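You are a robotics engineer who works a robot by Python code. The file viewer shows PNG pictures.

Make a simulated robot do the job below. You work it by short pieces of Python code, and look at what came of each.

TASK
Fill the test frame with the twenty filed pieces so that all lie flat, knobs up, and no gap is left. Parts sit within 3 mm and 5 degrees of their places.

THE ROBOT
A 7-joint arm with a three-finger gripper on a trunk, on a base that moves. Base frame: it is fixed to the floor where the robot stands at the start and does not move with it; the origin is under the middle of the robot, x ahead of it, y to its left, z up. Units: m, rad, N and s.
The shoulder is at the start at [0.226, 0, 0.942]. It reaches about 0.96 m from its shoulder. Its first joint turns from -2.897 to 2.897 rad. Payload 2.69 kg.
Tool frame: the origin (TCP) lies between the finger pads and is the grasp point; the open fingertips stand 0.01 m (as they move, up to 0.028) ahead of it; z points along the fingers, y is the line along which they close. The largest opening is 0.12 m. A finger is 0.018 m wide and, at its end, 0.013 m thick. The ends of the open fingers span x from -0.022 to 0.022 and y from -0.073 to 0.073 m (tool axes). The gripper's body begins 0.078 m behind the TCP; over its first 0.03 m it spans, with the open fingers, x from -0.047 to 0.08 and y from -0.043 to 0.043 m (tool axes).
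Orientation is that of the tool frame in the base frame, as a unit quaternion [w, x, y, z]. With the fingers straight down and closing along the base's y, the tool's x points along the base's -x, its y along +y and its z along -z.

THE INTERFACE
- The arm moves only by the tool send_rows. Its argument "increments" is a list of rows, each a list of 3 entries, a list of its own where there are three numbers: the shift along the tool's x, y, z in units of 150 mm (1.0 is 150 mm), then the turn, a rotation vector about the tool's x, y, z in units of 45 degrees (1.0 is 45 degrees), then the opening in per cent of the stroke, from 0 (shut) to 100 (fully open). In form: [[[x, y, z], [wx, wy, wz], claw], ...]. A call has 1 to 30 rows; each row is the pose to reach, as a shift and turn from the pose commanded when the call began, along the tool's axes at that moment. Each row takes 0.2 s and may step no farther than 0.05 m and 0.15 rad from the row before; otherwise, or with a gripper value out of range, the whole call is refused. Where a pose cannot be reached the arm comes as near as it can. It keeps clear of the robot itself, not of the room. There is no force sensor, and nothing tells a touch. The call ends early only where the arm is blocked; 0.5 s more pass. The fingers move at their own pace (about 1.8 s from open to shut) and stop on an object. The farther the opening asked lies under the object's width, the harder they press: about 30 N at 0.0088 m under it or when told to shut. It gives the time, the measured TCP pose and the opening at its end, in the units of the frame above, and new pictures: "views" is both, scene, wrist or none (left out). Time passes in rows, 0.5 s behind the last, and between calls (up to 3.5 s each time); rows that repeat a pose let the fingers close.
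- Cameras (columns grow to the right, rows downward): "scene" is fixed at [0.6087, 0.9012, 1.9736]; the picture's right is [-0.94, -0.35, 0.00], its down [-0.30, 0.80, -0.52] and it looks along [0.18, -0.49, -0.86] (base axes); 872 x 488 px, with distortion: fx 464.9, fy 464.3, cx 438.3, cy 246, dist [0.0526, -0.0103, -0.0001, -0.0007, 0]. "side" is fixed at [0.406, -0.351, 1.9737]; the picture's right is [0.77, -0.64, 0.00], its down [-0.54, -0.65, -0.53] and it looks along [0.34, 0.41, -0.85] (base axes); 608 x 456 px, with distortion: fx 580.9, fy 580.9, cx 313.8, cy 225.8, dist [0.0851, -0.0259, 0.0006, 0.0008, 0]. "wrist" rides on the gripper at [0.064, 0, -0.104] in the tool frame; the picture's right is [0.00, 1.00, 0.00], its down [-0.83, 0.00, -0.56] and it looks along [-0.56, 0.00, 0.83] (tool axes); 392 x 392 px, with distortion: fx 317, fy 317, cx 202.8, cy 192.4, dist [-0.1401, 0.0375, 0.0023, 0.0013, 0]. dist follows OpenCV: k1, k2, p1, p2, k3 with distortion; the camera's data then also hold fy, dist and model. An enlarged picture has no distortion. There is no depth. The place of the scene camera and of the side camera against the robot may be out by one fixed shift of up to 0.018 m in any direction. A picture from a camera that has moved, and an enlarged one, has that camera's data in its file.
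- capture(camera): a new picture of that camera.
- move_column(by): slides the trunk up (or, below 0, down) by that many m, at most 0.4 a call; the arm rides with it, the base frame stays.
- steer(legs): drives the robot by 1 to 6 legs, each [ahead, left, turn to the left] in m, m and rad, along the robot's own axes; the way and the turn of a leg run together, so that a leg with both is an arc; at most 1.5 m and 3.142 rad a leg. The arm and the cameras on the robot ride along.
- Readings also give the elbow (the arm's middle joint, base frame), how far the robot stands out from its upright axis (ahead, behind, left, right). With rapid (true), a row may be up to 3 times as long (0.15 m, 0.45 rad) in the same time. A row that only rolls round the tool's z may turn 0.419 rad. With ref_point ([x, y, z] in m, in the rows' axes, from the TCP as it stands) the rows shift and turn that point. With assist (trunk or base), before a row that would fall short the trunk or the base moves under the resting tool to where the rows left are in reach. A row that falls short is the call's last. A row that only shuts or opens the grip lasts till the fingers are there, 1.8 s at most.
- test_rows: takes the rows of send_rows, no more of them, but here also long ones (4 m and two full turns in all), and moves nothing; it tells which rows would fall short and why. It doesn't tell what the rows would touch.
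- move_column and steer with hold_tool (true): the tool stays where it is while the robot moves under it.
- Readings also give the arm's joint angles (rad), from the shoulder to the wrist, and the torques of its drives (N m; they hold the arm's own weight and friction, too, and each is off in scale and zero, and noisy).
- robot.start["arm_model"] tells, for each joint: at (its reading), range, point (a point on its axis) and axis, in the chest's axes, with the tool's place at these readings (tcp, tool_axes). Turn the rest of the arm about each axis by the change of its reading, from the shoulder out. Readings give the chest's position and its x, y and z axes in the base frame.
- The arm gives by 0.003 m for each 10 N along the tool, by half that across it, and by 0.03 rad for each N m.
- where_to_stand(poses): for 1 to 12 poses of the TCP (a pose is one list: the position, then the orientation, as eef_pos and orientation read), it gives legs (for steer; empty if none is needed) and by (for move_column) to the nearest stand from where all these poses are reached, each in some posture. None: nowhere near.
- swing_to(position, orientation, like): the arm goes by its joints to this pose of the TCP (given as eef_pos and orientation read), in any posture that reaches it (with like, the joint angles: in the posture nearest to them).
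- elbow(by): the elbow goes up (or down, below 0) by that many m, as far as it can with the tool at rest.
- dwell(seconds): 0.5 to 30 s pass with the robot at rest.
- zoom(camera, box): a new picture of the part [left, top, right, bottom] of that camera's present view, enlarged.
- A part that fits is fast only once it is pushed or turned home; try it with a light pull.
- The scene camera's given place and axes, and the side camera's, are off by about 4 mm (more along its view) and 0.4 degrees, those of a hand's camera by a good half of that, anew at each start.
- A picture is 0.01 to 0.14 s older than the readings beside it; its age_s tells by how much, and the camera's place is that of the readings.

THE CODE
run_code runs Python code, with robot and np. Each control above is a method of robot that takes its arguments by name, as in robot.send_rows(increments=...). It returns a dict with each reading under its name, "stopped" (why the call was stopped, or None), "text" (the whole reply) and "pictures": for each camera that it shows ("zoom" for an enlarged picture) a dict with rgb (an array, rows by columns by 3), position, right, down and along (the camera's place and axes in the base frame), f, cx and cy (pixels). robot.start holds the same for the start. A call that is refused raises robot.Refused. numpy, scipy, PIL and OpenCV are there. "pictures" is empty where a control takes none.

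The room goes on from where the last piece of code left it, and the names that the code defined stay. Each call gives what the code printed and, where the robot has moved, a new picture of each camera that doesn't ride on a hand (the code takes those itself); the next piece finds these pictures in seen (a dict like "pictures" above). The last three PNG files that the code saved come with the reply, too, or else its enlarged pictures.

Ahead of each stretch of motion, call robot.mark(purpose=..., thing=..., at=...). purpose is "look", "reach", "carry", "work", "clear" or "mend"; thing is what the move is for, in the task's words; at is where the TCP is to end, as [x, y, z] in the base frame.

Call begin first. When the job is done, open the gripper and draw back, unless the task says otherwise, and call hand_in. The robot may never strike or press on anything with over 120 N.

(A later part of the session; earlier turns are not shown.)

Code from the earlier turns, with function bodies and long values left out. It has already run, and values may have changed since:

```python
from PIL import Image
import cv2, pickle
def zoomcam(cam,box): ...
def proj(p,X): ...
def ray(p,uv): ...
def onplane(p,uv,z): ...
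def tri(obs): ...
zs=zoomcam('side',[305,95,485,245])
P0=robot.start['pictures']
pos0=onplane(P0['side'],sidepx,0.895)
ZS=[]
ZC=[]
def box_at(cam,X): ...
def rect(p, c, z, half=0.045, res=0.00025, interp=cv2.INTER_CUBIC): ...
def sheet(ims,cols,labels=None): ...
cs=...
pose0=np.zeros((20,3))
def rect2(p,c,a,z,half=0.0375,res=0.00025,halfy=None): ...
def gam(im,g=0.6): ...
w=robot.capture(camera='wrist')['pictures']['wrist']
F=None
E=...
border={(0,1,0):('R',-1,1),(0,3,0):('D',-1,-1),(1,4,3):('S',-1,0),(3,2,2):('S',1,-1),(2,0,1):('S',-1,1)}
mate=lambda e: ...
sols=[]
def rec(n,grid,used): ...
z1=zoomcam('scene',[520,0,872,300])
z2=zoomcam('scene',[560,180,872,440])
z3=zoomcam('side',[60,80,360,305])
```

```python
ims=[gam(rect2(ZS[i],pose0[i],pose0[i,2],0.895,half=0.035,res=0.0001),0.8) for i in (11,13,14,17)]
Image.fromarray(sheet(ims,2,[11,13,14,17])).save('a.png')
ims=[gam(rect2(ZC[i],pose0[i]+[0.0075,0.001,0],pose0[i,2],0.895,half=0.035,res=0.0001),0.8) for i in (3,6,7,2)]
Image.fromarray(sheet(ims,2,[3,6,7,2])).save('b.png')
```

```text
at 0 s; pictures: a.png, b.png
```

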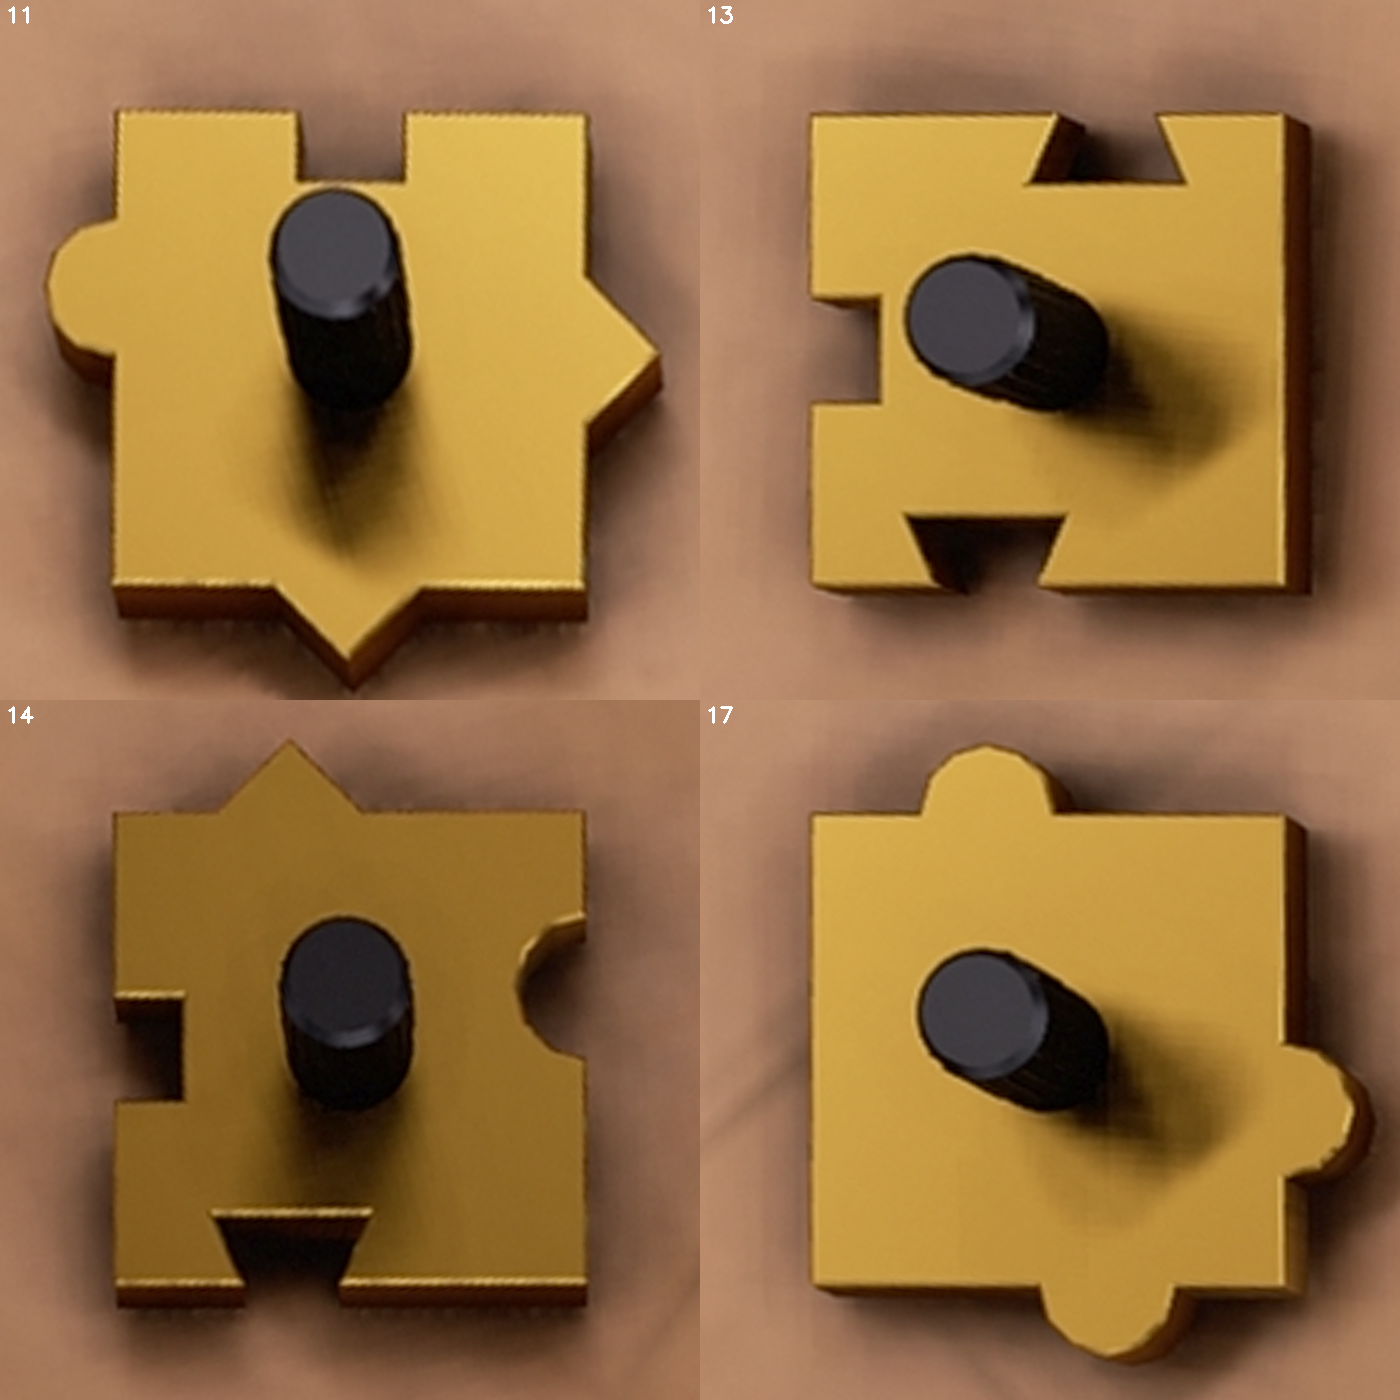

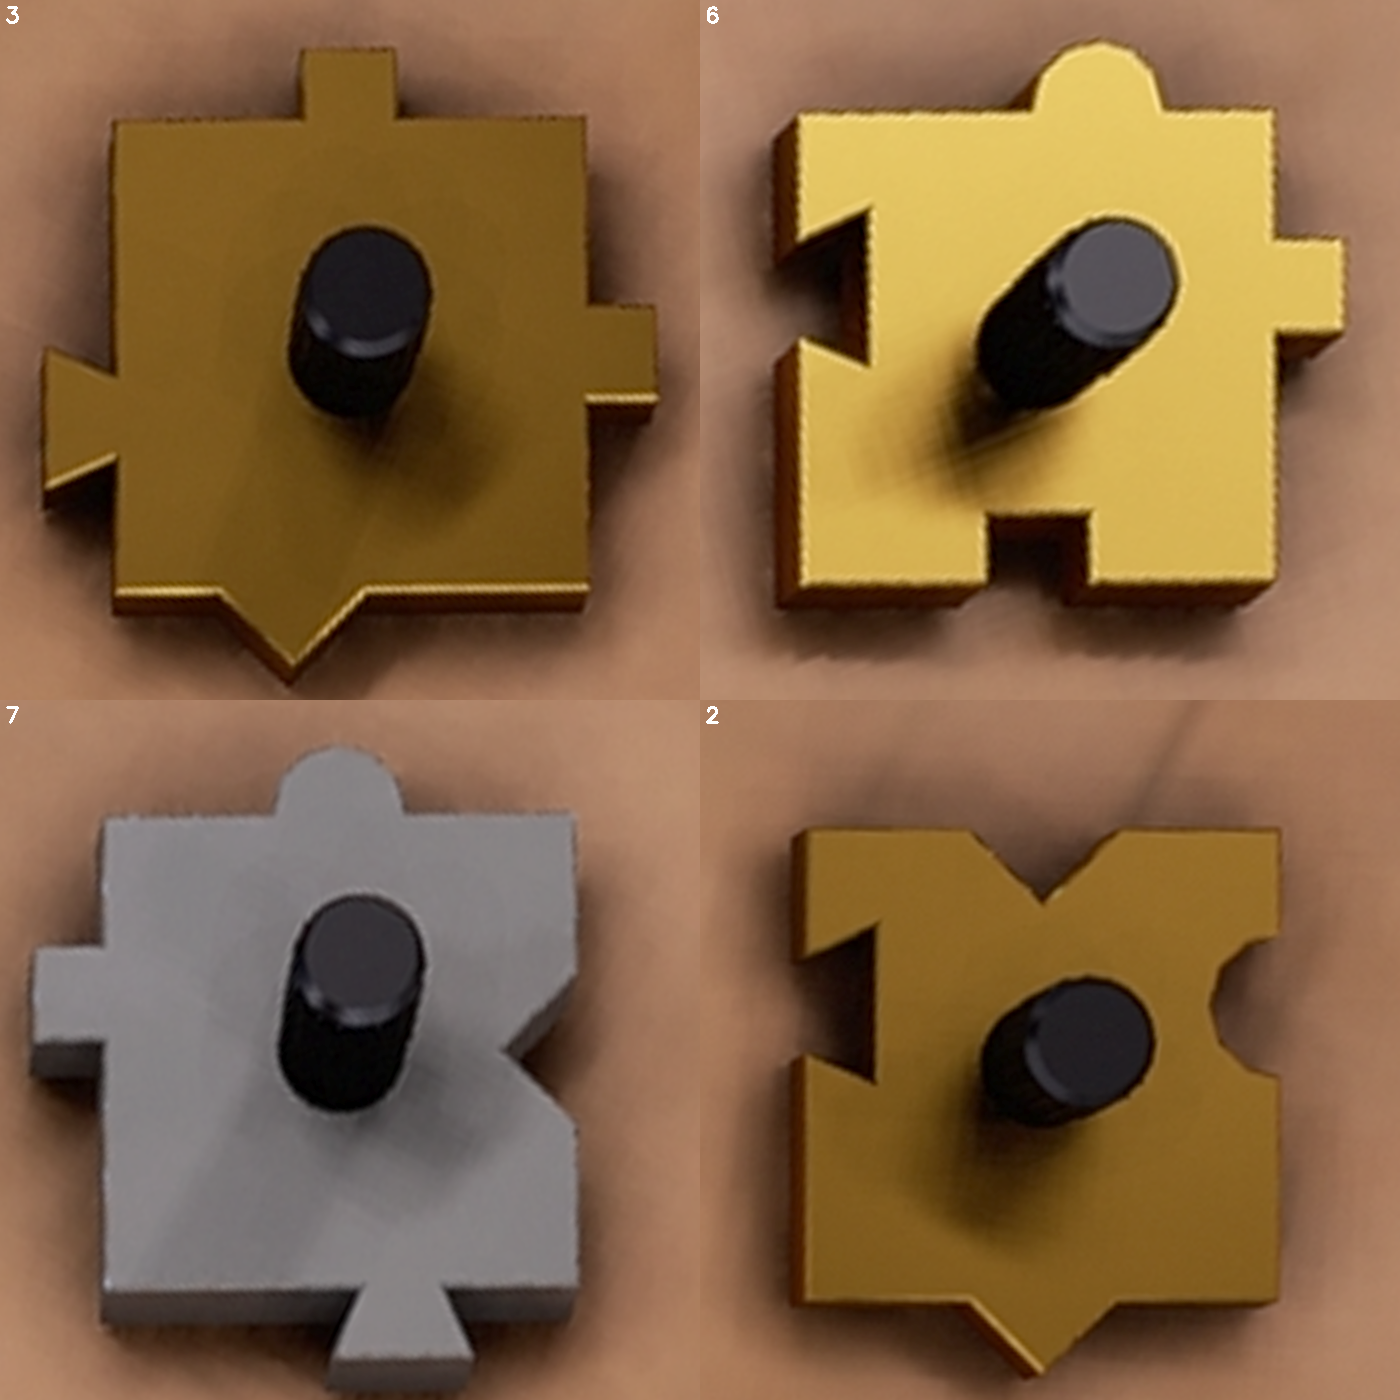

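```python
lib=r'''
import numpy as np, cv2
from scipy.spatial.transform import Rotation as Rot
from scipy.optimize import least_squares
from scipy.ndimage import map_coordinates, gaussian_filter1d
SH=dict(P=0.048,c=0.0003,off=0.00576,sw=0.0051,sh=0.007,vw=0.0073,vh=0.0072,rr=0.007,dn=0.00435,de=0.0075,dh=0.007,T=0.006,kr=0.0065,kh=0.02)
def feat(s,sh):
    if s=='S': return [(-sh['sw'],0),(-sh['sw'],sh['sh']),(sh['sw'],sh['sh']),(sh['sw'],0)]
    if s=='V': return [(-sh['vw'],0),(0,sh['vh']),(sh['vw'],0)]
    if s=='D': return [(-sh['dn'],0),(-sh['de'],sh['dh']),(sh['de'],sh['dh']),(sh['dn'],0)]
    if s=='R': return [(-sh['rr']*np.cos(a),sh['rr']*np.sin(a)) for a in np.linspace(0,np.pi,7)]
def offset_poly(V,c):
    # V ccw; c>0 shrinks
    d=np.roll(V,-1,0)-V;d/=np.linalg.norm(d,axis=1,keepdims=True)
    n=np.stack([d[:,1],-d[:,0]],1);n0=np.roll(n,1,0)
    return V-c*(n+n0)/(1+np.sum(n*n0,1))[:,None]
NS=np.array([[1,0],[0,1],[-1,0],[0,-1]],float)
def piece_poly(e,sh=SH):
    V=[];a=sh['P']/2
    for d in range(4):
        n=NS[d];t=NS[(d+1)%4]
        V.append(n*a-t*a)
        if e[d] is not None:
            s,g,o=e[d]
            for u,h in feat(s,sh): V.append(n*(a+g*h)+t*(u+o*sh['off']))
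    return offset_poly(np.array(V),sh['c'])
def cell_xy(r,c,sh=SH): return np.array([(1.5-r)*sh['P'],(2-c)*sh['P']])
def frame_poly(border,sh=SH):
    # returned clockwise, so that the material is on the left like a piece's
    V=[];a=sh['P']/2
    seq={0:[(0,c) for c in range(4,-1,-1)],1:[(r,0) for r in range(4)],2:[(3,c) for c in range(5)],3:[(r,4) for r in range(3,-1,-1)]}
    for d in range(4):
        n=NS[d];t=NS[(d+1)%4]
        V.append(cell_xy(*seq[d][0],sh)+n*a-t*a)
        for r,c in seq[d]:
            if (r,c,d) in border:
                s,g,o=border[(r,c,d)]
                for u,h in feat(s,sh): V.append(cell_xy(r,c,sh)+n*(a+g*h)+t*(u+o*sh['off']))
    return offset_poly(np.array(V),-sh.get('cf',sh['c']))[::-1]
def sample_idx(V,step=0.001,margin=0.0007):
    I=[];T=[]
    L=np.linalg.norm(np.roll(V,-1,0)-V,axis=1)
    for i,l in enumerate(L):
        m=min(margin,l/3);n=max(1,int((l-2*m)/step)+1)
        ts=np.linspace(m,l-m,n)/l if n>1 else np.array([.5])
        I+= [i]*n;T+=list(ts)
    return np.array(I),np.array(T)
def sample_pts(V,I,T):
    D=np.roll(V,-1,0)-V
    p=V[I]+D[I]*T[:,None];d=D[I]/np.linalg.norm(D[I],axis=1,keepdims=True)
    return p,np.stack([d[:,1],-d[:,0]],1)
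def Rz(a): return np.array([[np.cos(a),-np.sin(a),0],[np.sin(a),np.cos(a),0],[0,0,1.]])
def camR(p):
    M=np.stack([p['right'],p['down'],p['along']],1);u,_,v=np.linalg.svd(M);return u@v
def with_pose(p,R,t):
    q=dict(p);q['right'],q['down'],q['along']=R[:,0],R[:,1],R[:,2];q['position']=np.array(t);return q
def corr(p,d):
    return with_pose(p,Rot.from_rotvec(d[3:6]).as_matrix()@camR(p),p['position']+d[:3])
def hits_cyl(X,C,base,r,h):
    # does the segment from X to camera C pass an upright cylinder
    d=C-X;t0=np.clip((base[2]-X[:,2])/d[:,2],0,1);t1=np.clip((base[2]+h-X[:,2])/d[:,2],0,1)
    t=np.sum((base[:2]-X[:,:2])*d[:,:2],1)/np.sum(d[:,:2]**2,1)
    t=np.clip(t,t0,t1)
    return (np.linalg.norm(X[:,:2]+d[:,:2]*t[:,None]-base[:2],axis=1)<r)&(t1>0)
def prep(p):
    if 'lin' not in p:
        im=(p['rgb'].astype(np.float32)/255.)
        p['lin']=cv2.GaussianBlur(im,(0,0),0.6)
    return p['lin']
def find_edges(p,X,N,rng,proj,sig=0.00012,minG=0.02,prefer=0.6):
    # X: 3D points, N: 3D outward normals (in the face's plane). returns offsets (m), strength
    im=prep(p);H,W=im.shape[:2]
    st=0.00004;s=np.arange(-rng-4*sig,rng+4*sig+st/2,st)
    uv=proj(p,X[:,None,:]+N[:,None,:]*s[None,:,None])
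    Tn=np.cross([0,0,1.],N)
    pr=0
    for k in (-0.0003,0,0.0003):
        u2=proj(p,(X+Tn*k)[:,None,:]+N[:,None,:]*s[None,:,None]).astype(np.float32)
        pr=pr+cv2.remap(im,u2[...,0],u2[...,1],cv2.INTER_CUBIC,borderMode=cv2.BORDER_REPLICATE)/3
    inside=((uv[...,0]>2)&(uv[...,0]<W-3)&(uv[...,1]>2)&(uv[...,1]<H-3)).all(1)
    g=gaussian_filter1d(pr,sig/st,axis=1,order=1,mode='nearest')*(0.0005/st)
    G=np.linalg.norm(g,axis=2)
    Gw=G*(1-prefer*(s/rng)**2*0.5)*(np.abs(s)<=rng)
    pk=np.zeros_like(G,bool);pk[:,1:-1]=(G[:,1:-1]>=G[:,:-2])&(G[:,1:-1]>G[:,2:])
    Gw=Gw*pk
    j=np.clip(Gw.argmax(1),1,len(s)-2);r=np.arange(len(X))
    a,b,c=G[r,j-1],G[r,j],G[r,j+1]
    o=s[j]+st*np.clip(0.5*(a-c)/np.minimum(a-2*b+c,-1e-9),-1,1)
    return o,b,inside&(Gw[r,j]>minG)
'''
open('lib.py','w').write(lib);exec(lib)
# a sharp enlarged picture of the frame, in tiles
FZ={'side':[],'scene':[]}
for cam in FZ:
    for dx,dy in [(0.07,0.09),(0.07,-0.09),(-0.07,0.09),(-0.07,-0.09),(0.09,0),(-0.09,0)]:
        FZ[cam].append(zoomcam(cam,box_at(cam,np.array([1.087+dx,0.175+dy,0.897]))))
def overlay(p,V3s,col=(0,255,0),sc=1):
    im=cv2.resize(p['rgb'],None,fx=sc,fy=sc,interpolation=cv2.INTER_CUBIC)
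    for V in V3s:
        uv=(proj(p,V)+0.5)*sc-0.5
        cv2.polylines(im,[np.round(uv*16).astype(np.int32)],True,col,1,cv2.LINE_AA,4)
    return im
def place(V,pose,z): return np.c_[V,np.zeros(len(V))]@Rz(pose[2]).T+[pose[0],pose[1],z]
def fit_planar(pics,V,pose,z,knobs=None,rngs=(0.002,0.001,0.0005,0.0004),verbose=False):
    pose=np.array(pose,float);I,T=sample_idx(V);q,n=sample_pts(V,I,T)
    for rng in rngs:
        X=place(q,pose,z);N=np.c_[n,np.zeros(len(n))]@Rz(pose[2]).T
        A=[];b=[]
        for p in pics:
            o,g,ok=find_edges(p,X,N,rng,proj)
            for kb in (knobs if knobs is not None else [[pose[0],pose[1],z]]):
                ok&=~hits_cyl(X,p['position'],np.array(kb),0.008,0.022)
            r=X[:,:2]-pose[:2]
            A.append(np.c_[N[:,:2],r[:,0]*N[:,1]-r[:,1]*N[:,0]][ok]);b.append(o[ok])
        A=np.vstack(A);b=np.concatenate(b);w=np.ones(len(b))
        for it in range(15):
            d=np.linalg.lstsq(A*w[:,None],b*w,rcond=None)[0];res=b-A@d
            w=1/np.sqrt(1+(res/max(rng/6,0.0001))**2)
        pose+=d
    return pose,np.median(np.abs(res)),len(b)
PS=np.zeros((20,3));PC=np.zeros((20,3))
off=np.array([[0.008-0.002*(i>9)*-1,0.001,0] for i in range(20)])
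for i in range(20):
    V=piece_poly(E[i])
    PS[i],e1,n1=fit_planar([ZS[i]],V,pose0[i],0.895)
    best=None
    for dx in (0.004,0.006,0.008,0.010,0.012):
      for dy in (-0.002,0,0.002,0.004):
        pp,e2,n2=fit_planar([ZC[i]],V,PS[i]+[dx,dy,0],0.895)
        if best is None or e2/n2**2<best[1]/best[2]**2: best=(pp,e2,n2)
    PC[i],e2,n2=best
    print(i,PS[i].round(4),((PC[i]-PS[i])*[1000,1000,57.3]).round(2),round(e1*1e3,3),n1,round(e2*1e3,3),n2)
```

```text
0 [ 0.717   0.7429 -0.1866] [5.87 0.19 0.2 ] 0.047 143 0.021 169
1 [ 0.7286  0.6508 -0.0778] [6.51 0.56 0.06] 0.072 184 0.037 193
2 [0.8645 0.7067 0.4873] [5.72 0.87 0.03] 0.115 183 0.116 210
3 [ 0.8305  0.5574 -0.7323] [7.14 0.89 0.37] 0.098 195 0.152 224
4 [ 1.0408  0.606  -0.0964] [5.89 1.7  0.58] 0.109 188 0.15 205
5 [1.1768 0.5368 0.6924] [6.87 1.85 0.48] 0.114 168 0.097 178
6 [1.0479 0.4622 0.0876] [7.81 2.06 0.24] 0.046 210 0.067 215
7 [ 0.952   0.4342 -0.7053] [7.74 1.71 0.39] 0.119 204 0.101 218
8 [0.8879 0.2884 0.4612] [8.95 1.15 0.1 ] 0.108 209 0.102 218
9 [0.7221 0.3549 0.26  ] [8.32 0.75 0.16] 0.094 213 0.069 203
10 [ 0.7433  0.1623 -0.0496] [9.87 0.19 0.34] 0.125 199 0.119 179
11 [0.8549 0.0574 0.5663] [10.38  0.22  0.33] 0.142 188 0.091 171
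12 [ 0.7153  0.0238 -0.0822] [10.41 -0.41  0.33] 0.038 209 0.087 129
13 [ 0.8406 -0.0706 -0.637 ] [11.78 -0.77  0.82] 0.169 199 0.058 146
14 [ 0.7231 -0.0847  0.6265] [11.61 -2.29  0.49] 0.1 208 0.083 159
15 [ 0.9639 -0.0623 -0.728 ] [11.08 -0.22  0.46] 0.066 178 0.084 160
16 [ 0.9501 -0.1852  0.7431] [12.5  -1.68  0.24] 0.04 178 0.124 164
17 [ 0.8384 -0.1846 -0.6997] [12.66 -1.75 -0.15] 0.134 172 0.09 143
18 [ 1.0754 -0.0315 -0.1767] [11.86 -0.09  0.23] 0.083 196 0.124 181
19 [ 1.1699 -0.0502  0.0932] [12.77  0.04  0.36] 0.113 189 0.12 175
at 0 s; pictures: 058_zoom.png, 059_zoom.png, 060_zoom.png
```

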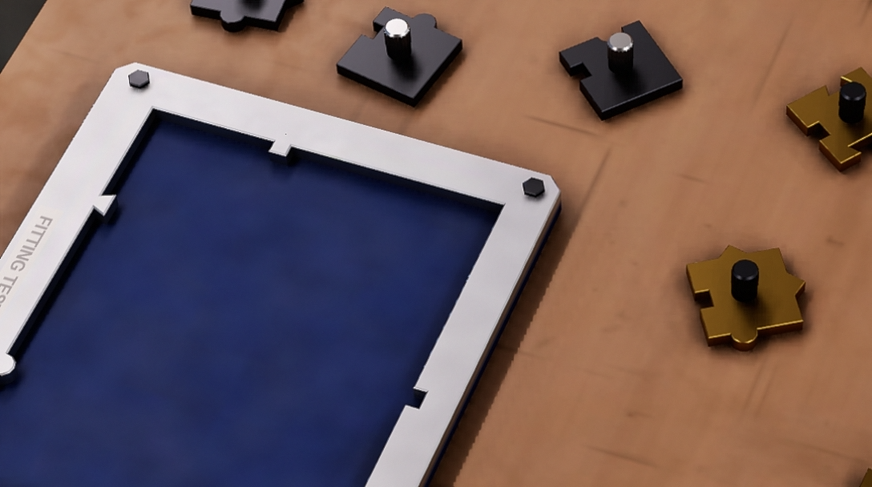

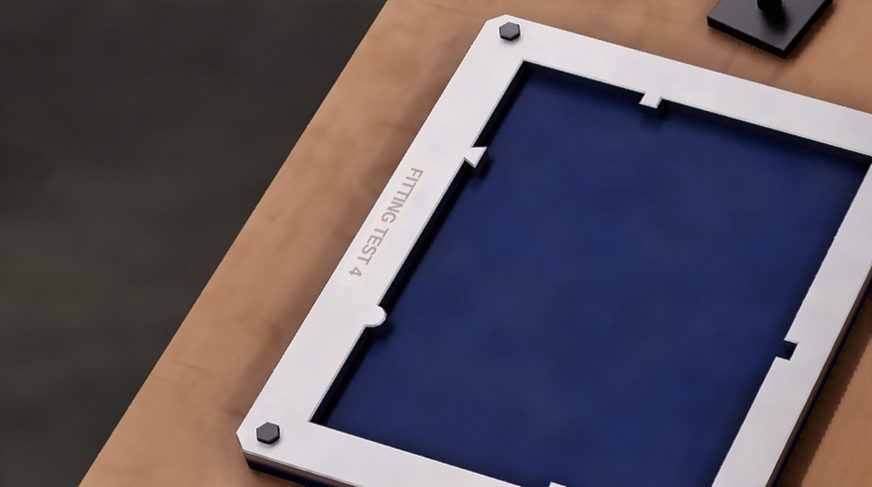

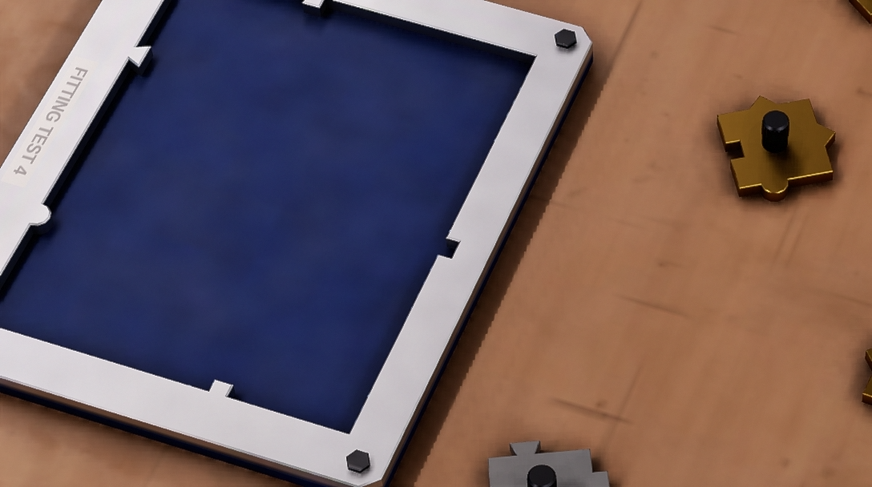

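```python
import time
AM=robot.start['arm_model']
def fk(q):
    R=np.eye(3);t=np.zeros(3);pts=[]
    for j in range(7):
        a=np.array(AM['axis'][j]);a/=np.linalg.norm(a);p=np.array(AM['point'][j])
        pts.append(R@p+t)
        Rj=Rot.from_rotvec(a*(q[j]-AM['at'][j])).as_matrix()
        t=R@(p-Rj@p)+t;R=R@Rj
    return R@np.array(AM['tcp'])+t,R@np.array(AM['tool_axes']).T,np.array(pts)
RD=np.diag([-1.,1,-1])
def Rtool(yaw): return Rz(yaw)@RD
def quat(R):
    q=Rot.from_matrix(R).as_quat();return [float(q[3]),float(q[0]),float(q[1]),float(q[2])]
def qR(q): return Rot.from_quat([q[1],q[2],q[3],q[0]]).as_matrix()
RG=np.array(AM['range'])
def ik(p,R,q0,wq=0.01):
    def f(q):
        pp,RR,_=fk(q)
        return np.r_[(pp-p)*10,Rot.from_matrix(RR@R.T).as_rotvec()*3,wq*(q-q0)]
    r=least_squares(f,np.clip(q0,RG[:,0]+1e-3,RG[:,1]-1e-3),bounds=(RG[:,0],RG[:,1]))
    return r.x,np.linalg.norm(r.fun[:6])
def rows_to(p0,R0,poses,grip):
    out=[]
    for k,(p,R) in enumerate(poses):
        g=grip[k] if np.ndim(grip) else grip
        out.append([list(map(float,R0.T@(np.array(p)-p0)/0.15)),list(map(float,Rot.from_matrix(R0.T@R).as_rotvec()/(np.pi/4))),float(g)])
    return out
q0=np.array(AM['at'])
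sh=np.array([0.555,0.25,1.037]);chest=sh-[0.1,0,0]
qa,e=ik(np.array([0.95,0.2,0.97])-chest,Rtool(0),q0);print(qa.round(2),e,(fk(qa)[2][3]+chest).round(3))
for i in range(20):
    q,e=ik(np.r_[PS[i,:2],0.93]-chest,Rtool(0),qa);print(i,q.round(2),round(e,3),(fk(q)[2][3]+chest).round(2))
p0=np.array(robot.start['eef_pos']);R0=qR(robot.start['orientation'])
d=np.array([0.2272,0,0.941])-sh
for i in (9,10,0,1,5,19,12):
    poses=[(np.array([0.9,0.0,1.0])+d,Rtool(0)),(np.array([0.9,0.25,0.98])+d,Rtool(0)),(np.r_[PS[i,:2],0.98]+d,Rtool(0)),(np.r_[PS[i,:2],0.92]+d,Rtool(0))]
    r=robot.test_rows(increments=rows_to(p0,R0,poses,30));print(i,r['text'])
```

```text
[-0.84  1.55  1.08  2.06  1.35  2.01  1.88] 7.984090966936941e-05 [0.819 0.497 1.046]
0 [-2.03  1.51  1.19  1.92  1.57  1.99  3.  ] 1.135 [0.43 0.59 1.03]
1 [-2.05  1.48  1.15  2.07  1.48  2.01  3.  ] 0.532 [0.42 0.58 1.02]
2 [-1.74  1.59  1.26  1.72  1.57  1.87  3.  ] 0.693 [0.53 0.61 1.05]
3 [-1.79  1.45  1.14  2.06  1.47  2.01  2.88] 0.0 [0.51 0.61 1.01]
4 [-1.3   1.64  1.32  1.38  1.57  1.82  3.  ] 0.215 [0.68 0.59 1.07]
5 [-0.91  1.71  1.42  0.99  1.57  1.73  3.  ] 0.303 [0.8  0.51 1.09]
6 [-1.16  1.53  1.2   1.6   1.6   1.94  2.72] 0.0 [0.73 0.57 1.04]
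7 [-1.35  1.46  1.14  1.97  1.51  2.01  2.53] 0.0 [0.67 0.59 1.01]
8 [-1.17  1.44  1.1   2.3   1.35  2.01  1.99] 0.0 [0.72 0.57 1.01]
9 [-1.71  1.45  0.95  2.57  1.03  2.01  2.19] 0.308 [0.53 0.61 1.01]
10 [-0.86  1.68  1.05  2.57  1.02  1.76  1.35] 0.233 [0.81 0.5  1.09]
11 [-0.52  1.59  1.19  2.23  1.32  1.86  1.39] 0.0 [0.88 0.4  1.06]
12 [-0.33  1.76  1.17  2.46  1.14  1.67  0.95] 0.0 [0.9  0.33 1.12]
13 [-0.15  1.62  1.26  2.    1.39  1.83  1.26] 0.0 [0.91 0.27 1.07]
14 [-0.    1.71  1.27  2.18  1.28  1.74  0.92] 0.0 [0.91 0.22 1.1 ]
15 [-0.18  1.6   1.27  1.69  1.5   1.87  1.61] 0.0 [0.91 0.28 1.06]
16 [0.16 1.63 1.31 1.37 1.56 1.84 1.6 ] 0.0 [0.9  0.16 1.07]
17 [0.16 1.63 1.3  1.67 1.48 1.83 1.28] 0.0 [0.9  0.16 1.07]
18 [-0.17  1.62  1.29  1.35  1.58  1.85  1.95] 0.0 [0.91 0.28 1.07]
19 [0.08 1.69 1.35 0.74 1.65 1.8  2.31] 0.0 [0.91 0.19 1.09]
9 would fall short: row 3, 4 (row 3: joint 4 at its end (1 is at the shoulder); short by 0.019 m and 0.0 rad; the last pose is in reach with the trunk moved by -0.1 m; with assist the robot looks for a place from which the rows are in reach)
10 would fall short: row 4 (row 4: joint 4 at its end (1 is at the shoulder); short by 0.058 m and 0.0 rad; the last pose is in reach with the trunk moved by -0.1 m; with assist the robot looks for a place from which the rows are in reach)
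0 would fall short: row 3, 4 (row 3: joint 6, 7 at its end (1 is at the shoulder); short by 0.165 m and 0.0 rad; another posture of the arm reaches the last pose; with assist the robot looks for a place from which the rows are in reach)
1 would fall short: row 3, 4 (row 3: joint 6, 7 at its end (1 is at the shoulder); short by 0.073 m and 0.0 rad; another posture of the arm reaches the last pose; with assist the robot looks for a place from which the rows are in reach)
5 would fall short: row 3, 4 (row 3: joint 7 at its end (1 is at the shoulder); short by 0.05 m and 0.0 rad; another posture of the arm reaches the last pose; with assist the robot looks for a place from which the rows are in reach)
19 every row is in reach
12 every row is in reach
at 0 s; pictures: scene, side
```

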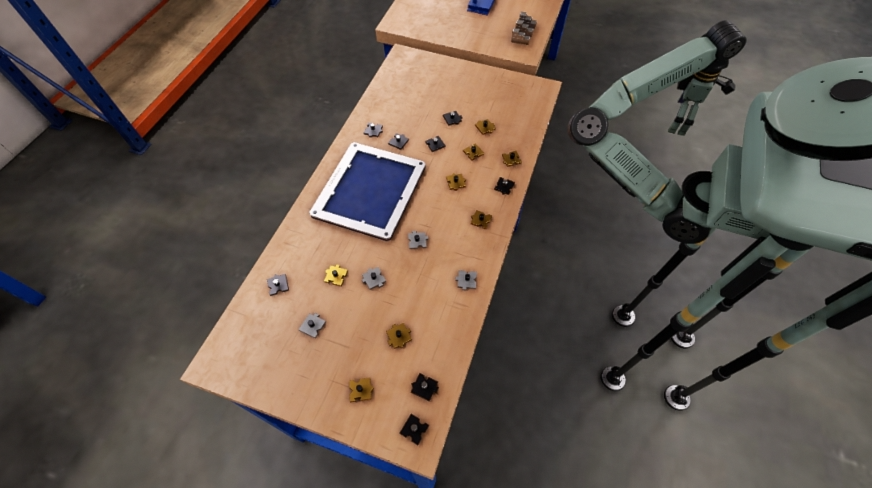

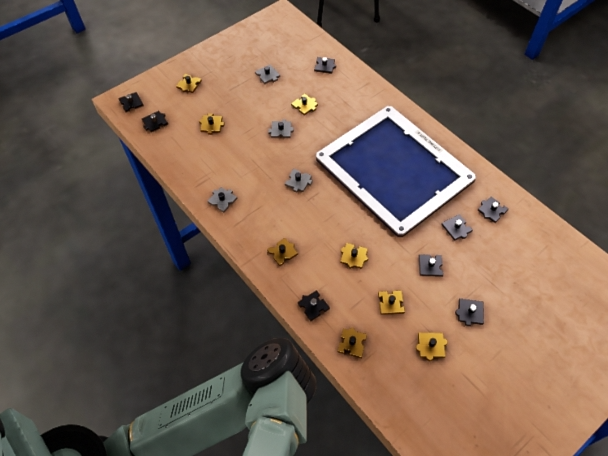

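```python
LOG=[]
def show(r):
    print({k:r[k] for k in ('time_s','eef_pos','orientation','grip_width','joint angles','elbow','robot x, y, heading','chest position','stands out','stopped') if k in r})
robot.mark(purpose='reach',thing='first filed piece (dark corner piece)',at=[0.633,-0.255,1.09])
r=robot.move_column(by=0.09);show(r)
r=robot.steer(legs=[[0.325,0.05,0.0]]);show(r);last=r
print(r['text'])
```

```text
{'time_s': 1.6, 'eef_pos': [0.3067, -0.304, 1.0892], 'orientation': [0.0, 0.001, 1.0, 0.0], 'grip_width': 0.1198, 'joint angles': [0.22, 1.848, 0.859, 2.063, 0.934, 2.009, 0.609], 'elbow': [0.5528, -0.0992, 1.1539], 'robot x, y, heading': [0.0005, -0.0019, -0.003], 'chest position': [0.1262, -0.0007, 1.0317], 'stands out': [0.621, 0.306, 0.306, 0.387], 'stopped': None}
{'time_s': 3.9, 'eef_pos': [0.6353, -0.2527, 1.0891], 'orientation': [0.0, 0.0, 1.0, -0.001], 'grip_width': 0.1198, 'joint angles': [0.222, 1.85, 0.857, 2.061, 0.932, 2.009, 0.607], 'elbow': [0.8807, -0.0468, 1.1537], 'robot x, y, heading': [0.3283, 0.0528, 0.001], 'chest position': [0.454, 0.0512, 1.0316], 'stands out': [0.62, 0.306, 0.306, 0.386], 'stopped': None}
time_s: 3.9
eef_pos: [0.6353, -0.2527, 1.0891]
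orientation: [0.0, 0.0, 1.0, -0.001]
grip_width: 0.1198
joint angles: [0.222, 1.85, 0.857, 2.061, 0.932, 2.009, 0.607]
joint torques: [0.35, 9.23, -6.73, -3.38, 0.05, 0.12, -0.06]
elbow: [0.8807, -0.0468, 1.1537]
trunk travel left (down, up): [-0.609, 0.004]
robot x, y, heading: [0.3283, 0.0528, 0.001]
stands out: [0.62, 0.306, 0.306, 0.386]
chest position: [0.454, 0.0512, 1.0316]
chest axes: [[1.0, 0.0029, 0.0004], [-0.0029, 1.0, 0.0], [-0.0004, 0.0, 1.0]]
at 4 s; pictures: scene, side
```

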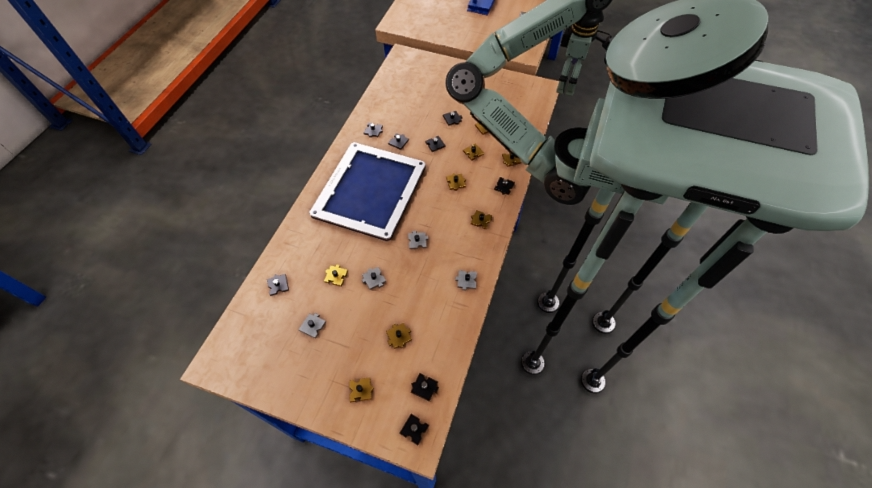

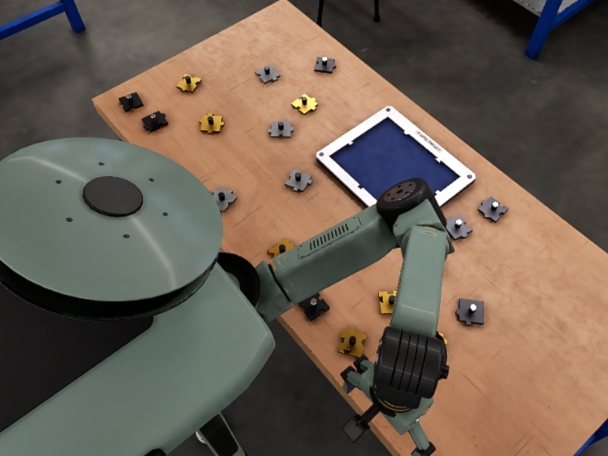

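```python
CMD=dict(p=np.array([0.6355,-0.2528,1.0897]),yaw=0.003,g=100.)
def ease(n):
    # trapezoid speed profile, n steps
    if n<=2: return np.arange(1,n+1)/n
    v=np.ones(n);v[0]=0.55;v[-1]=0.45
    return np.cumsum(v)/v.sum()
def run(wps,views='none',tag=''):
    # wps: list of (p,yaw,grip), one per row
    global last
    k=0
    while k<len(wps):
        # at most 30 rows and less than half a turn in one call
        m=0
        while k+m<len(wps) and m<30 and abs(wps[k+m][1]-CMD['yaw'])<MAXTURN: m+=1
        ch=wps[k:k+m];k+=m
        rows=mkrows(ch)
        r=robot.send_rows(increments=rows,views=views if k>=len(wps) else 'none')
        CMD.update(p=np.array(ch[-1][0],float),yaw=float(ch[-1][1]),g=float(ch[-1][2]))
        last=r;LOG.append((tag,dict(CMD),{a:b for a,b in r.items() if a!='pictures'}))
        if r['stopped']: print('STOPPED',r['text']);return r
    return r
MAXTURN=10
def mkrows(ch):
    R0=Rtool(CMD['yaw'])
    return [[list(map(float,R0.T@(np.array(p)-CMD['p'])/0.15)),[0.,0.,float(-(y-CMD['yaw'])/(np.pi/4))],float(g)] for p,y,g in ch]
def line(p1,yaw1,g,p0=None,yaw0=None,ds=0.04,da=0.13):
    p0=CMD['p'] if p0 is None else np.array(p0);yaw0=CMD['yaw'] if yaw0 is None else yaw0;p1=np.array(p1,float)
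    n=int(np.ceil(max(np.linalg.norm(p1-p0)/ds,abs(yaw1-yaw0)/da)+0.999))
    return [(p0+(p1-p0)*s,yaw0+(yaw1-yaw0)*s,g) for s in ease(max(n,1))]
tgt=np.r_[(PS[16,:2]+PC[16,:2])/2,0.98]
w=line(tgt,0.0,25)
print(robot.test_rows(increments=mkrows(w))['text'])
robot.mark(purpose='reach',thing='filed corner piece for the near left corner',at=tgt.round(4).tolist())
r=run(w,views='wrist');show(r)
W1=r['pictures']['wrist'];print({k:v for k,v in W1.items() if k!='rgb'})
Image.fromarray(W1['rgb']).resize((980,980),Image.BICUBIC).save('w.png')
```

```text
every row is in reach
{'time_s': 7.1, 'eef_pos': [0.9567, -0.189, 0.9808], 'orientation': [0.0, 0.001, 1.0, 0.001], 'grip_width': 0.0303, 'joint angles': [-0.403, 1.841, 1.304, 1.798, 1.243, 1.761, 1.682], 'elbow': [0.8836, 0.1581, 1.1359], 'robot x, y, heading': [0.3311, 0.0525, 0.001], 'chest position': [0.4543, 0.0509, 1.0305], 'stands out': [0.675, 0.306, 0.306, 0.306], 'stopped': None}
{'position': array([ 0.894 , -0.189 ,  1.0835]), 'right': array([-4.7e-03,  1.0e+00,  2.0e-04]), 'down': array([0.8309, 0.0038, 0.5563]), 'along': array([ 0.5563,  0.0029, -0.8309]), 'f': 317.0, 'cx': 202.8, 'cy': 192.4, 'fy': 317.0, 'dist': array([-0.1401,  0.0375,  0.0023,  0.0013,  0.    ]), 'model': 'radial', 'age_s': 0.04}
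at 7 s; pictures: scene, side, w.png
```

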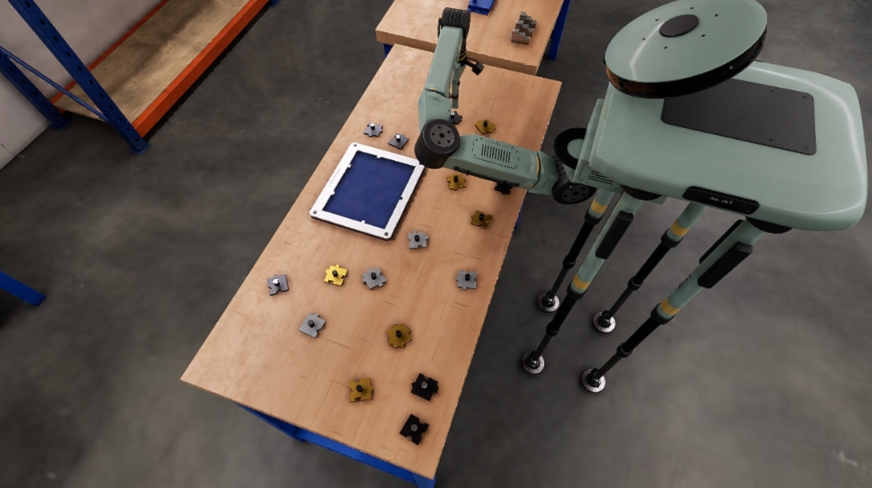

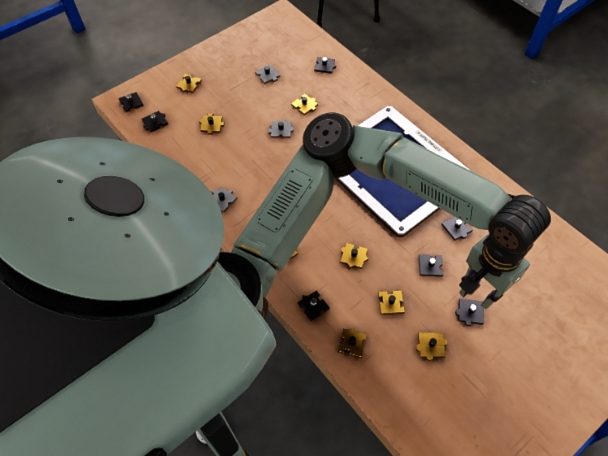

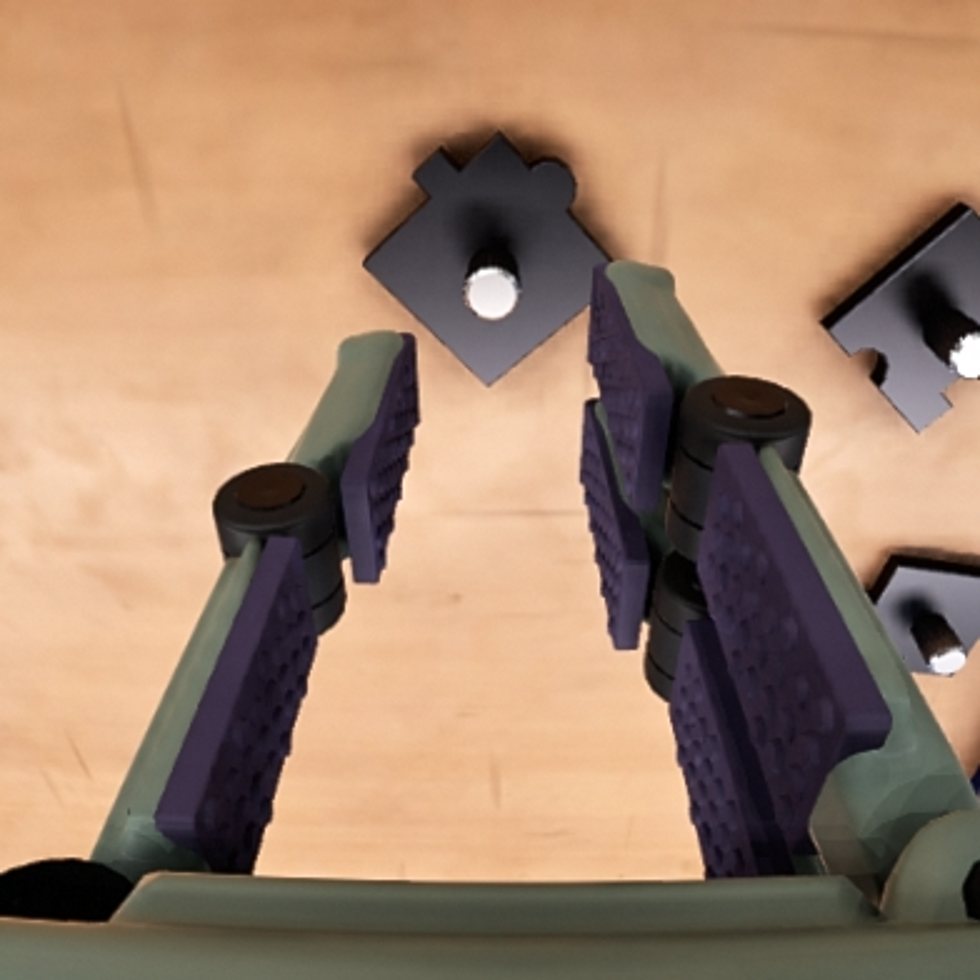

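```python
a=zoomcam('wrist',[130,40,280,190]);b=zoomcam('wrist',[145,45,245,145]);c=zoomcam('wrist',[312,70,392,180])
WZ1=[a,b,c]
print({k:(v if k!='rgb' else v.shape) for k,v in a.items()})
s1=zoomcam('side',[435,250,536,326]);s2=zoomcam('scene',[385,55,530,136])
Image.fromarray(np.hstack([cv2.resize(gam(x['rgb'],0.7),(784,784),interpolation=cv2.INTER_CUBIC) for x in (a,b)])).save('w.png')
Image.fromarray(s1['rgb']).resize((1216,912),Image.BICUBIC).save('a.png');Image.fromarray(s2['rgb']).save('b.png')
```

```text
{'position': array([ 0.894 , -0.189 ,  1.0835]), 'right': array([-4.7e-03,  1.0e+00,  2.0e-04]), 'down': array([0.8309, 0.0038, 0.5563]), 'along': array([ 0.5563,  0.0029, -0.8309]), 'f': 791.4, 'cx': 190.5, 'cy': 397.9, 'age_s': 0.04, 'rgb': (392, 392, 3)}
at 7 s; pictures: w.png, a.png, b.png
```

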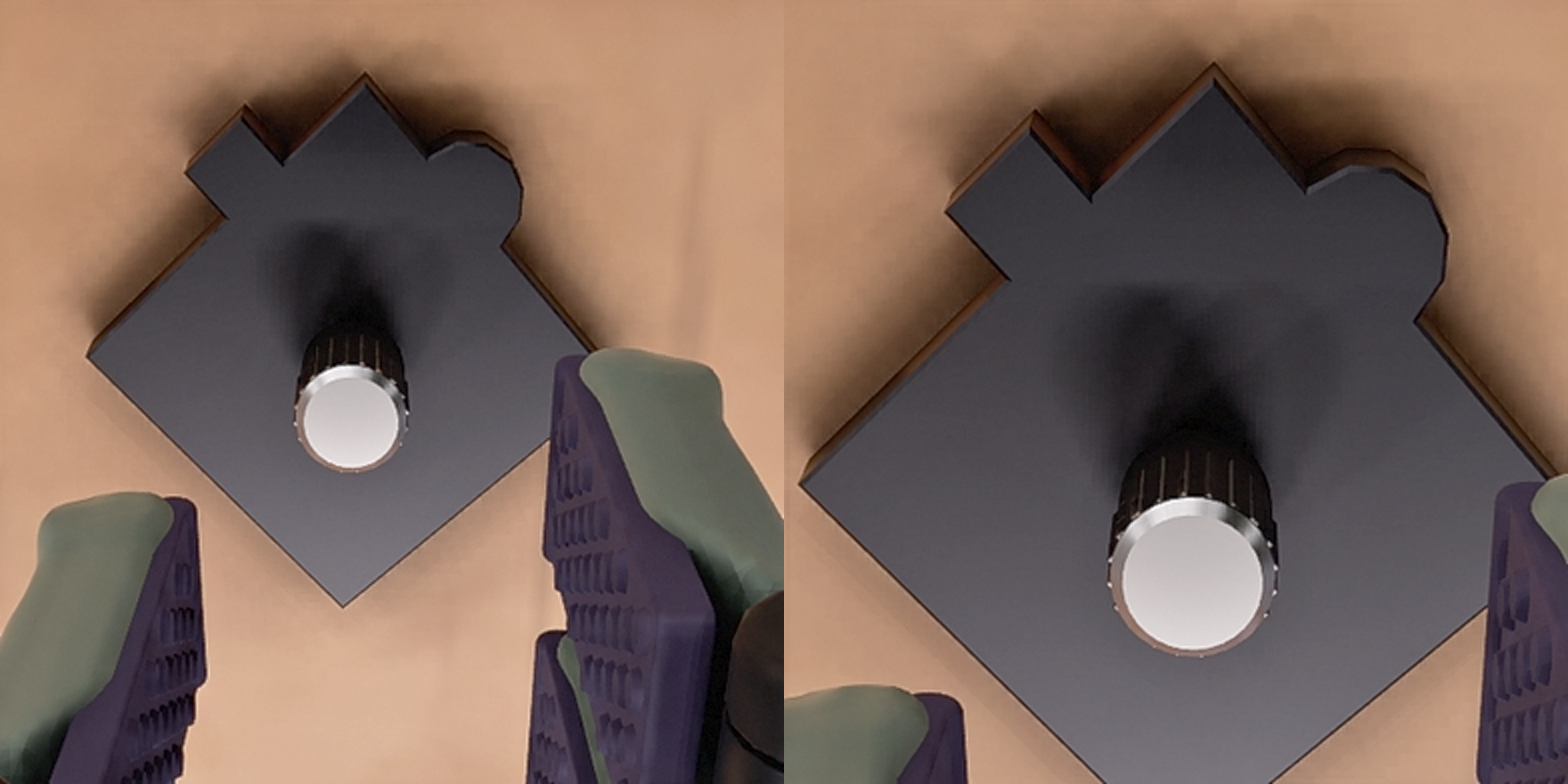

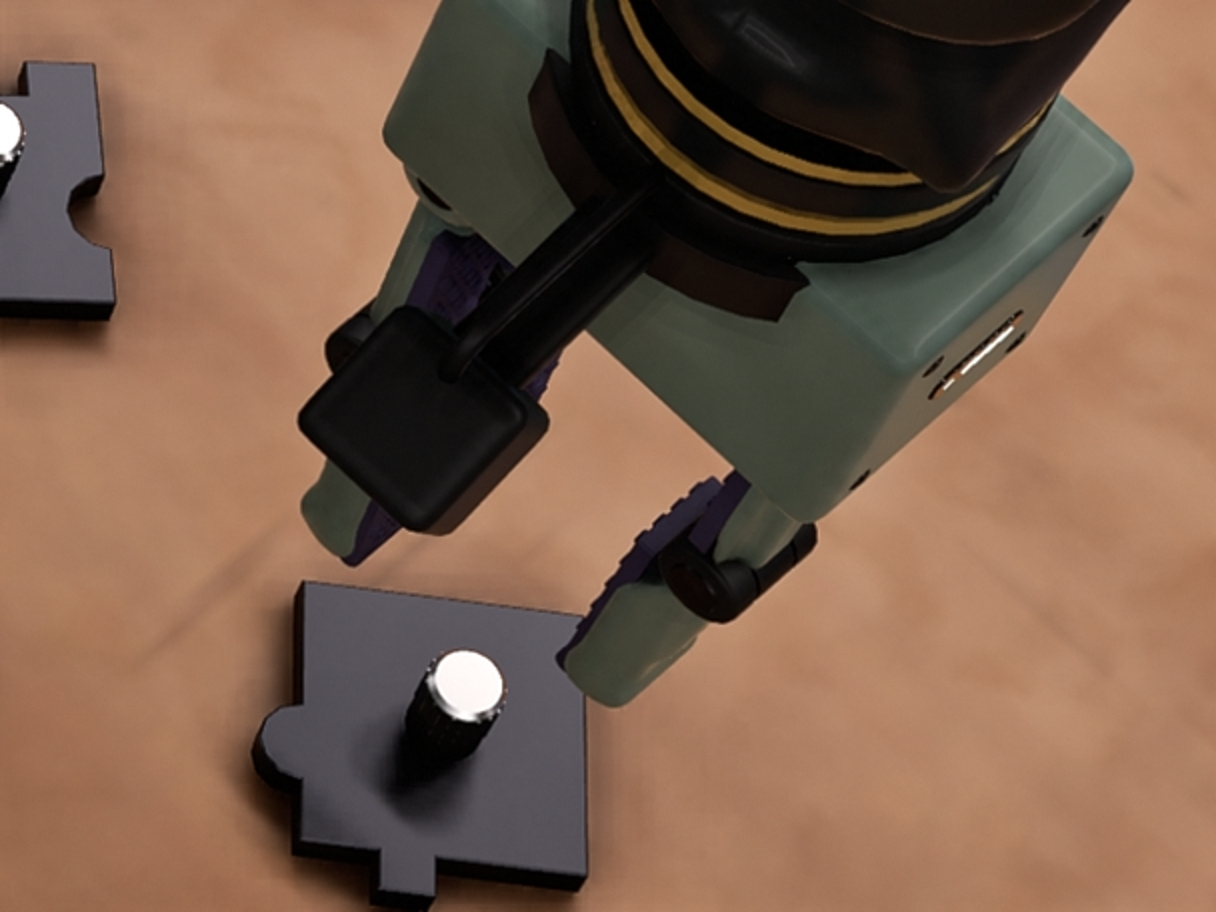

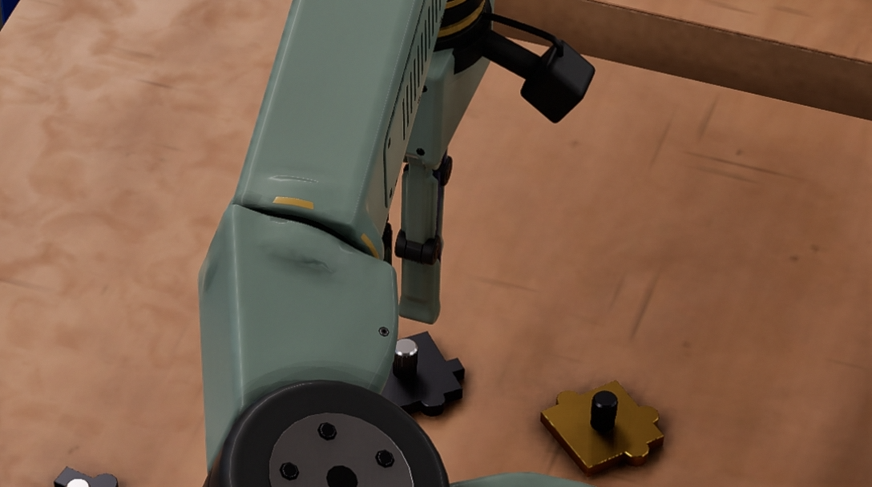

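```python
lib2=r'''
def pose_T(x):
    T=np.eye(4);T[:3,:3]=Rot.from_rotvec([x[4],x[5],0]).as_matrix()@Rz(x[3]);T[:3,3]=x[:3];return T
def T_pose(T):
    z=T[:3,2];ax=np.cross([0,0,1.],z);s=np.linalg.norm(ax);rv=ax*(np.arcsin(min(s,1))/s if s>1e-12 else 1)
    R=Rot.from_rotvec(rv).as_matrix().T@T[:3,:3]
    return np.r_[T[:3,3],np.arctan2(R[1,0],R[0,0]),rv[:2]]
def tf(T,X): return X@T[:3,:3].T+T[:3,3]
def cam_in(p,T):
    # the picture's camera expressed in the object's frame T
    prep(p);return with_pose(p,T[:3,:3].T@camR(p),T[:3,:3].T@(p['position']-T[:3,3]))
def seg_profiles(p,V,rng=0.002,st=0.00002):
    s=np.arange(-rng,rng+st/2,st);I,T=sample_idx(V,0.0002,0.001);q,n=sample_pts(V,I,T)
    X=np.c_[q,np.zeros(len(q))];N=np.c_[n,np.zeros(len(q))]
    uv=proj(p,X[:,None]+N[:,None]*s[None,:,None]).astype(np.float32)
    return s,I,cv2.remap(p['rgb'],uv[...,0],uv[...,1],cv2.INTER_CUBIC)
def fit6(pics,V,x,masks=None,rngs=(0.003,0.0015,0.0008,0.0005,0.0004),prior=None,sig=0.0001):
    x=np.array(x,float);I,Tt=sample_idx(V,0.0006);q,n=sample_pts(V,I,Tt)
    X=np.c_[q,np.zeros(len(q))];N=np.c_[n,np.zeros(len(q))];x0=x.copy()
    for rng in rngs:
        obs=[]
        for p in pics:
            pc=cam_in(p,pose_T(x));o,g,ok=find_edges(pc,X,N,rng,proj,sig=sig)
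            ok&=~hits_cyl(X,pc['position'],np.zeros(3),0.008,0.022)
            if masks: ok&=masks(p,tf(pose_T(x),X))
            obs.append((p,ray(p,proj(pc,X+N*o[:,None]))[ok],ok))
        def f(x):
            T=pose_T(x);out=[]
            for p,d,ok in obs:
                C=T[:3,:3].T@(p['position']-T[:3,3]);dd=d@T[:3,:3]
                H=C+dd*(-C[2]/dd[:,2])[:,None]
                out.append(np.sum((H-X[ok])*N[ok],1)*1000)
            if prior is not None: out.append((x-x0)/prior*0.1)
            return np.concatenate(out)
        r=least_squares(f,x,loss='cauchy',f_scale=max(rng*1000/8,0.06),x_scale=[.001,.001,.001,.02,.02,.02]);x=r.x
    return x,np.median(np.abs(r.fun)),len(r.fun)
'''
open('lib2.py','w').write(lib2);exec(lib2)
V=piece_poly(E[16])
def inv_corners(p,uv,V4):
    def f(x): return (proj(p,tf(pose_T(np.r_[x,0,0]),V4))-uv).ravel()
    return least_squares(f,[0.95,-0.185,0.895,0.74]).x
h=0.0237
x=inv_corners(WZ1[0],np.array([[365,75],[88,356],[342,607]])/2,np.array([[-h,h,0],[-h,-h,0],[h,-h,0]]));print(x)
x6,e,n=fit6(WZ1[:2],V,np.r_[x,0,0],prior=np.array([1,1,1,1,.002,.002]));print(x6,e,n)
pc=cam_in(WZ1[1],pose_T(x6));pc0=cam_in(WZ1[0],pose_T(x6))
im=gam(rect2(pc0,[0,0],0,0,half=0.035,res=0.00005),0.6)
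uv=np.stack([699.5-V[:,1]/0.00005,699.5-V[:,0]/0.00005],1)
cv2.polylines(im,[np.round(uv*16).astype(np.int32)],True,(0,255,0),1,cv2.LINE_AA,4)
Image.fromarray(im).save('a.png')
```

```text
[ 0.95963953 -0.1920354   0.88888525  0.74243354]
[ 0.95926563 -0.19279994  0.89094695  0.74161466  0.06184106  0.04119671] 0.03676461007321753 558
at 7 s; pictures: a.png
```

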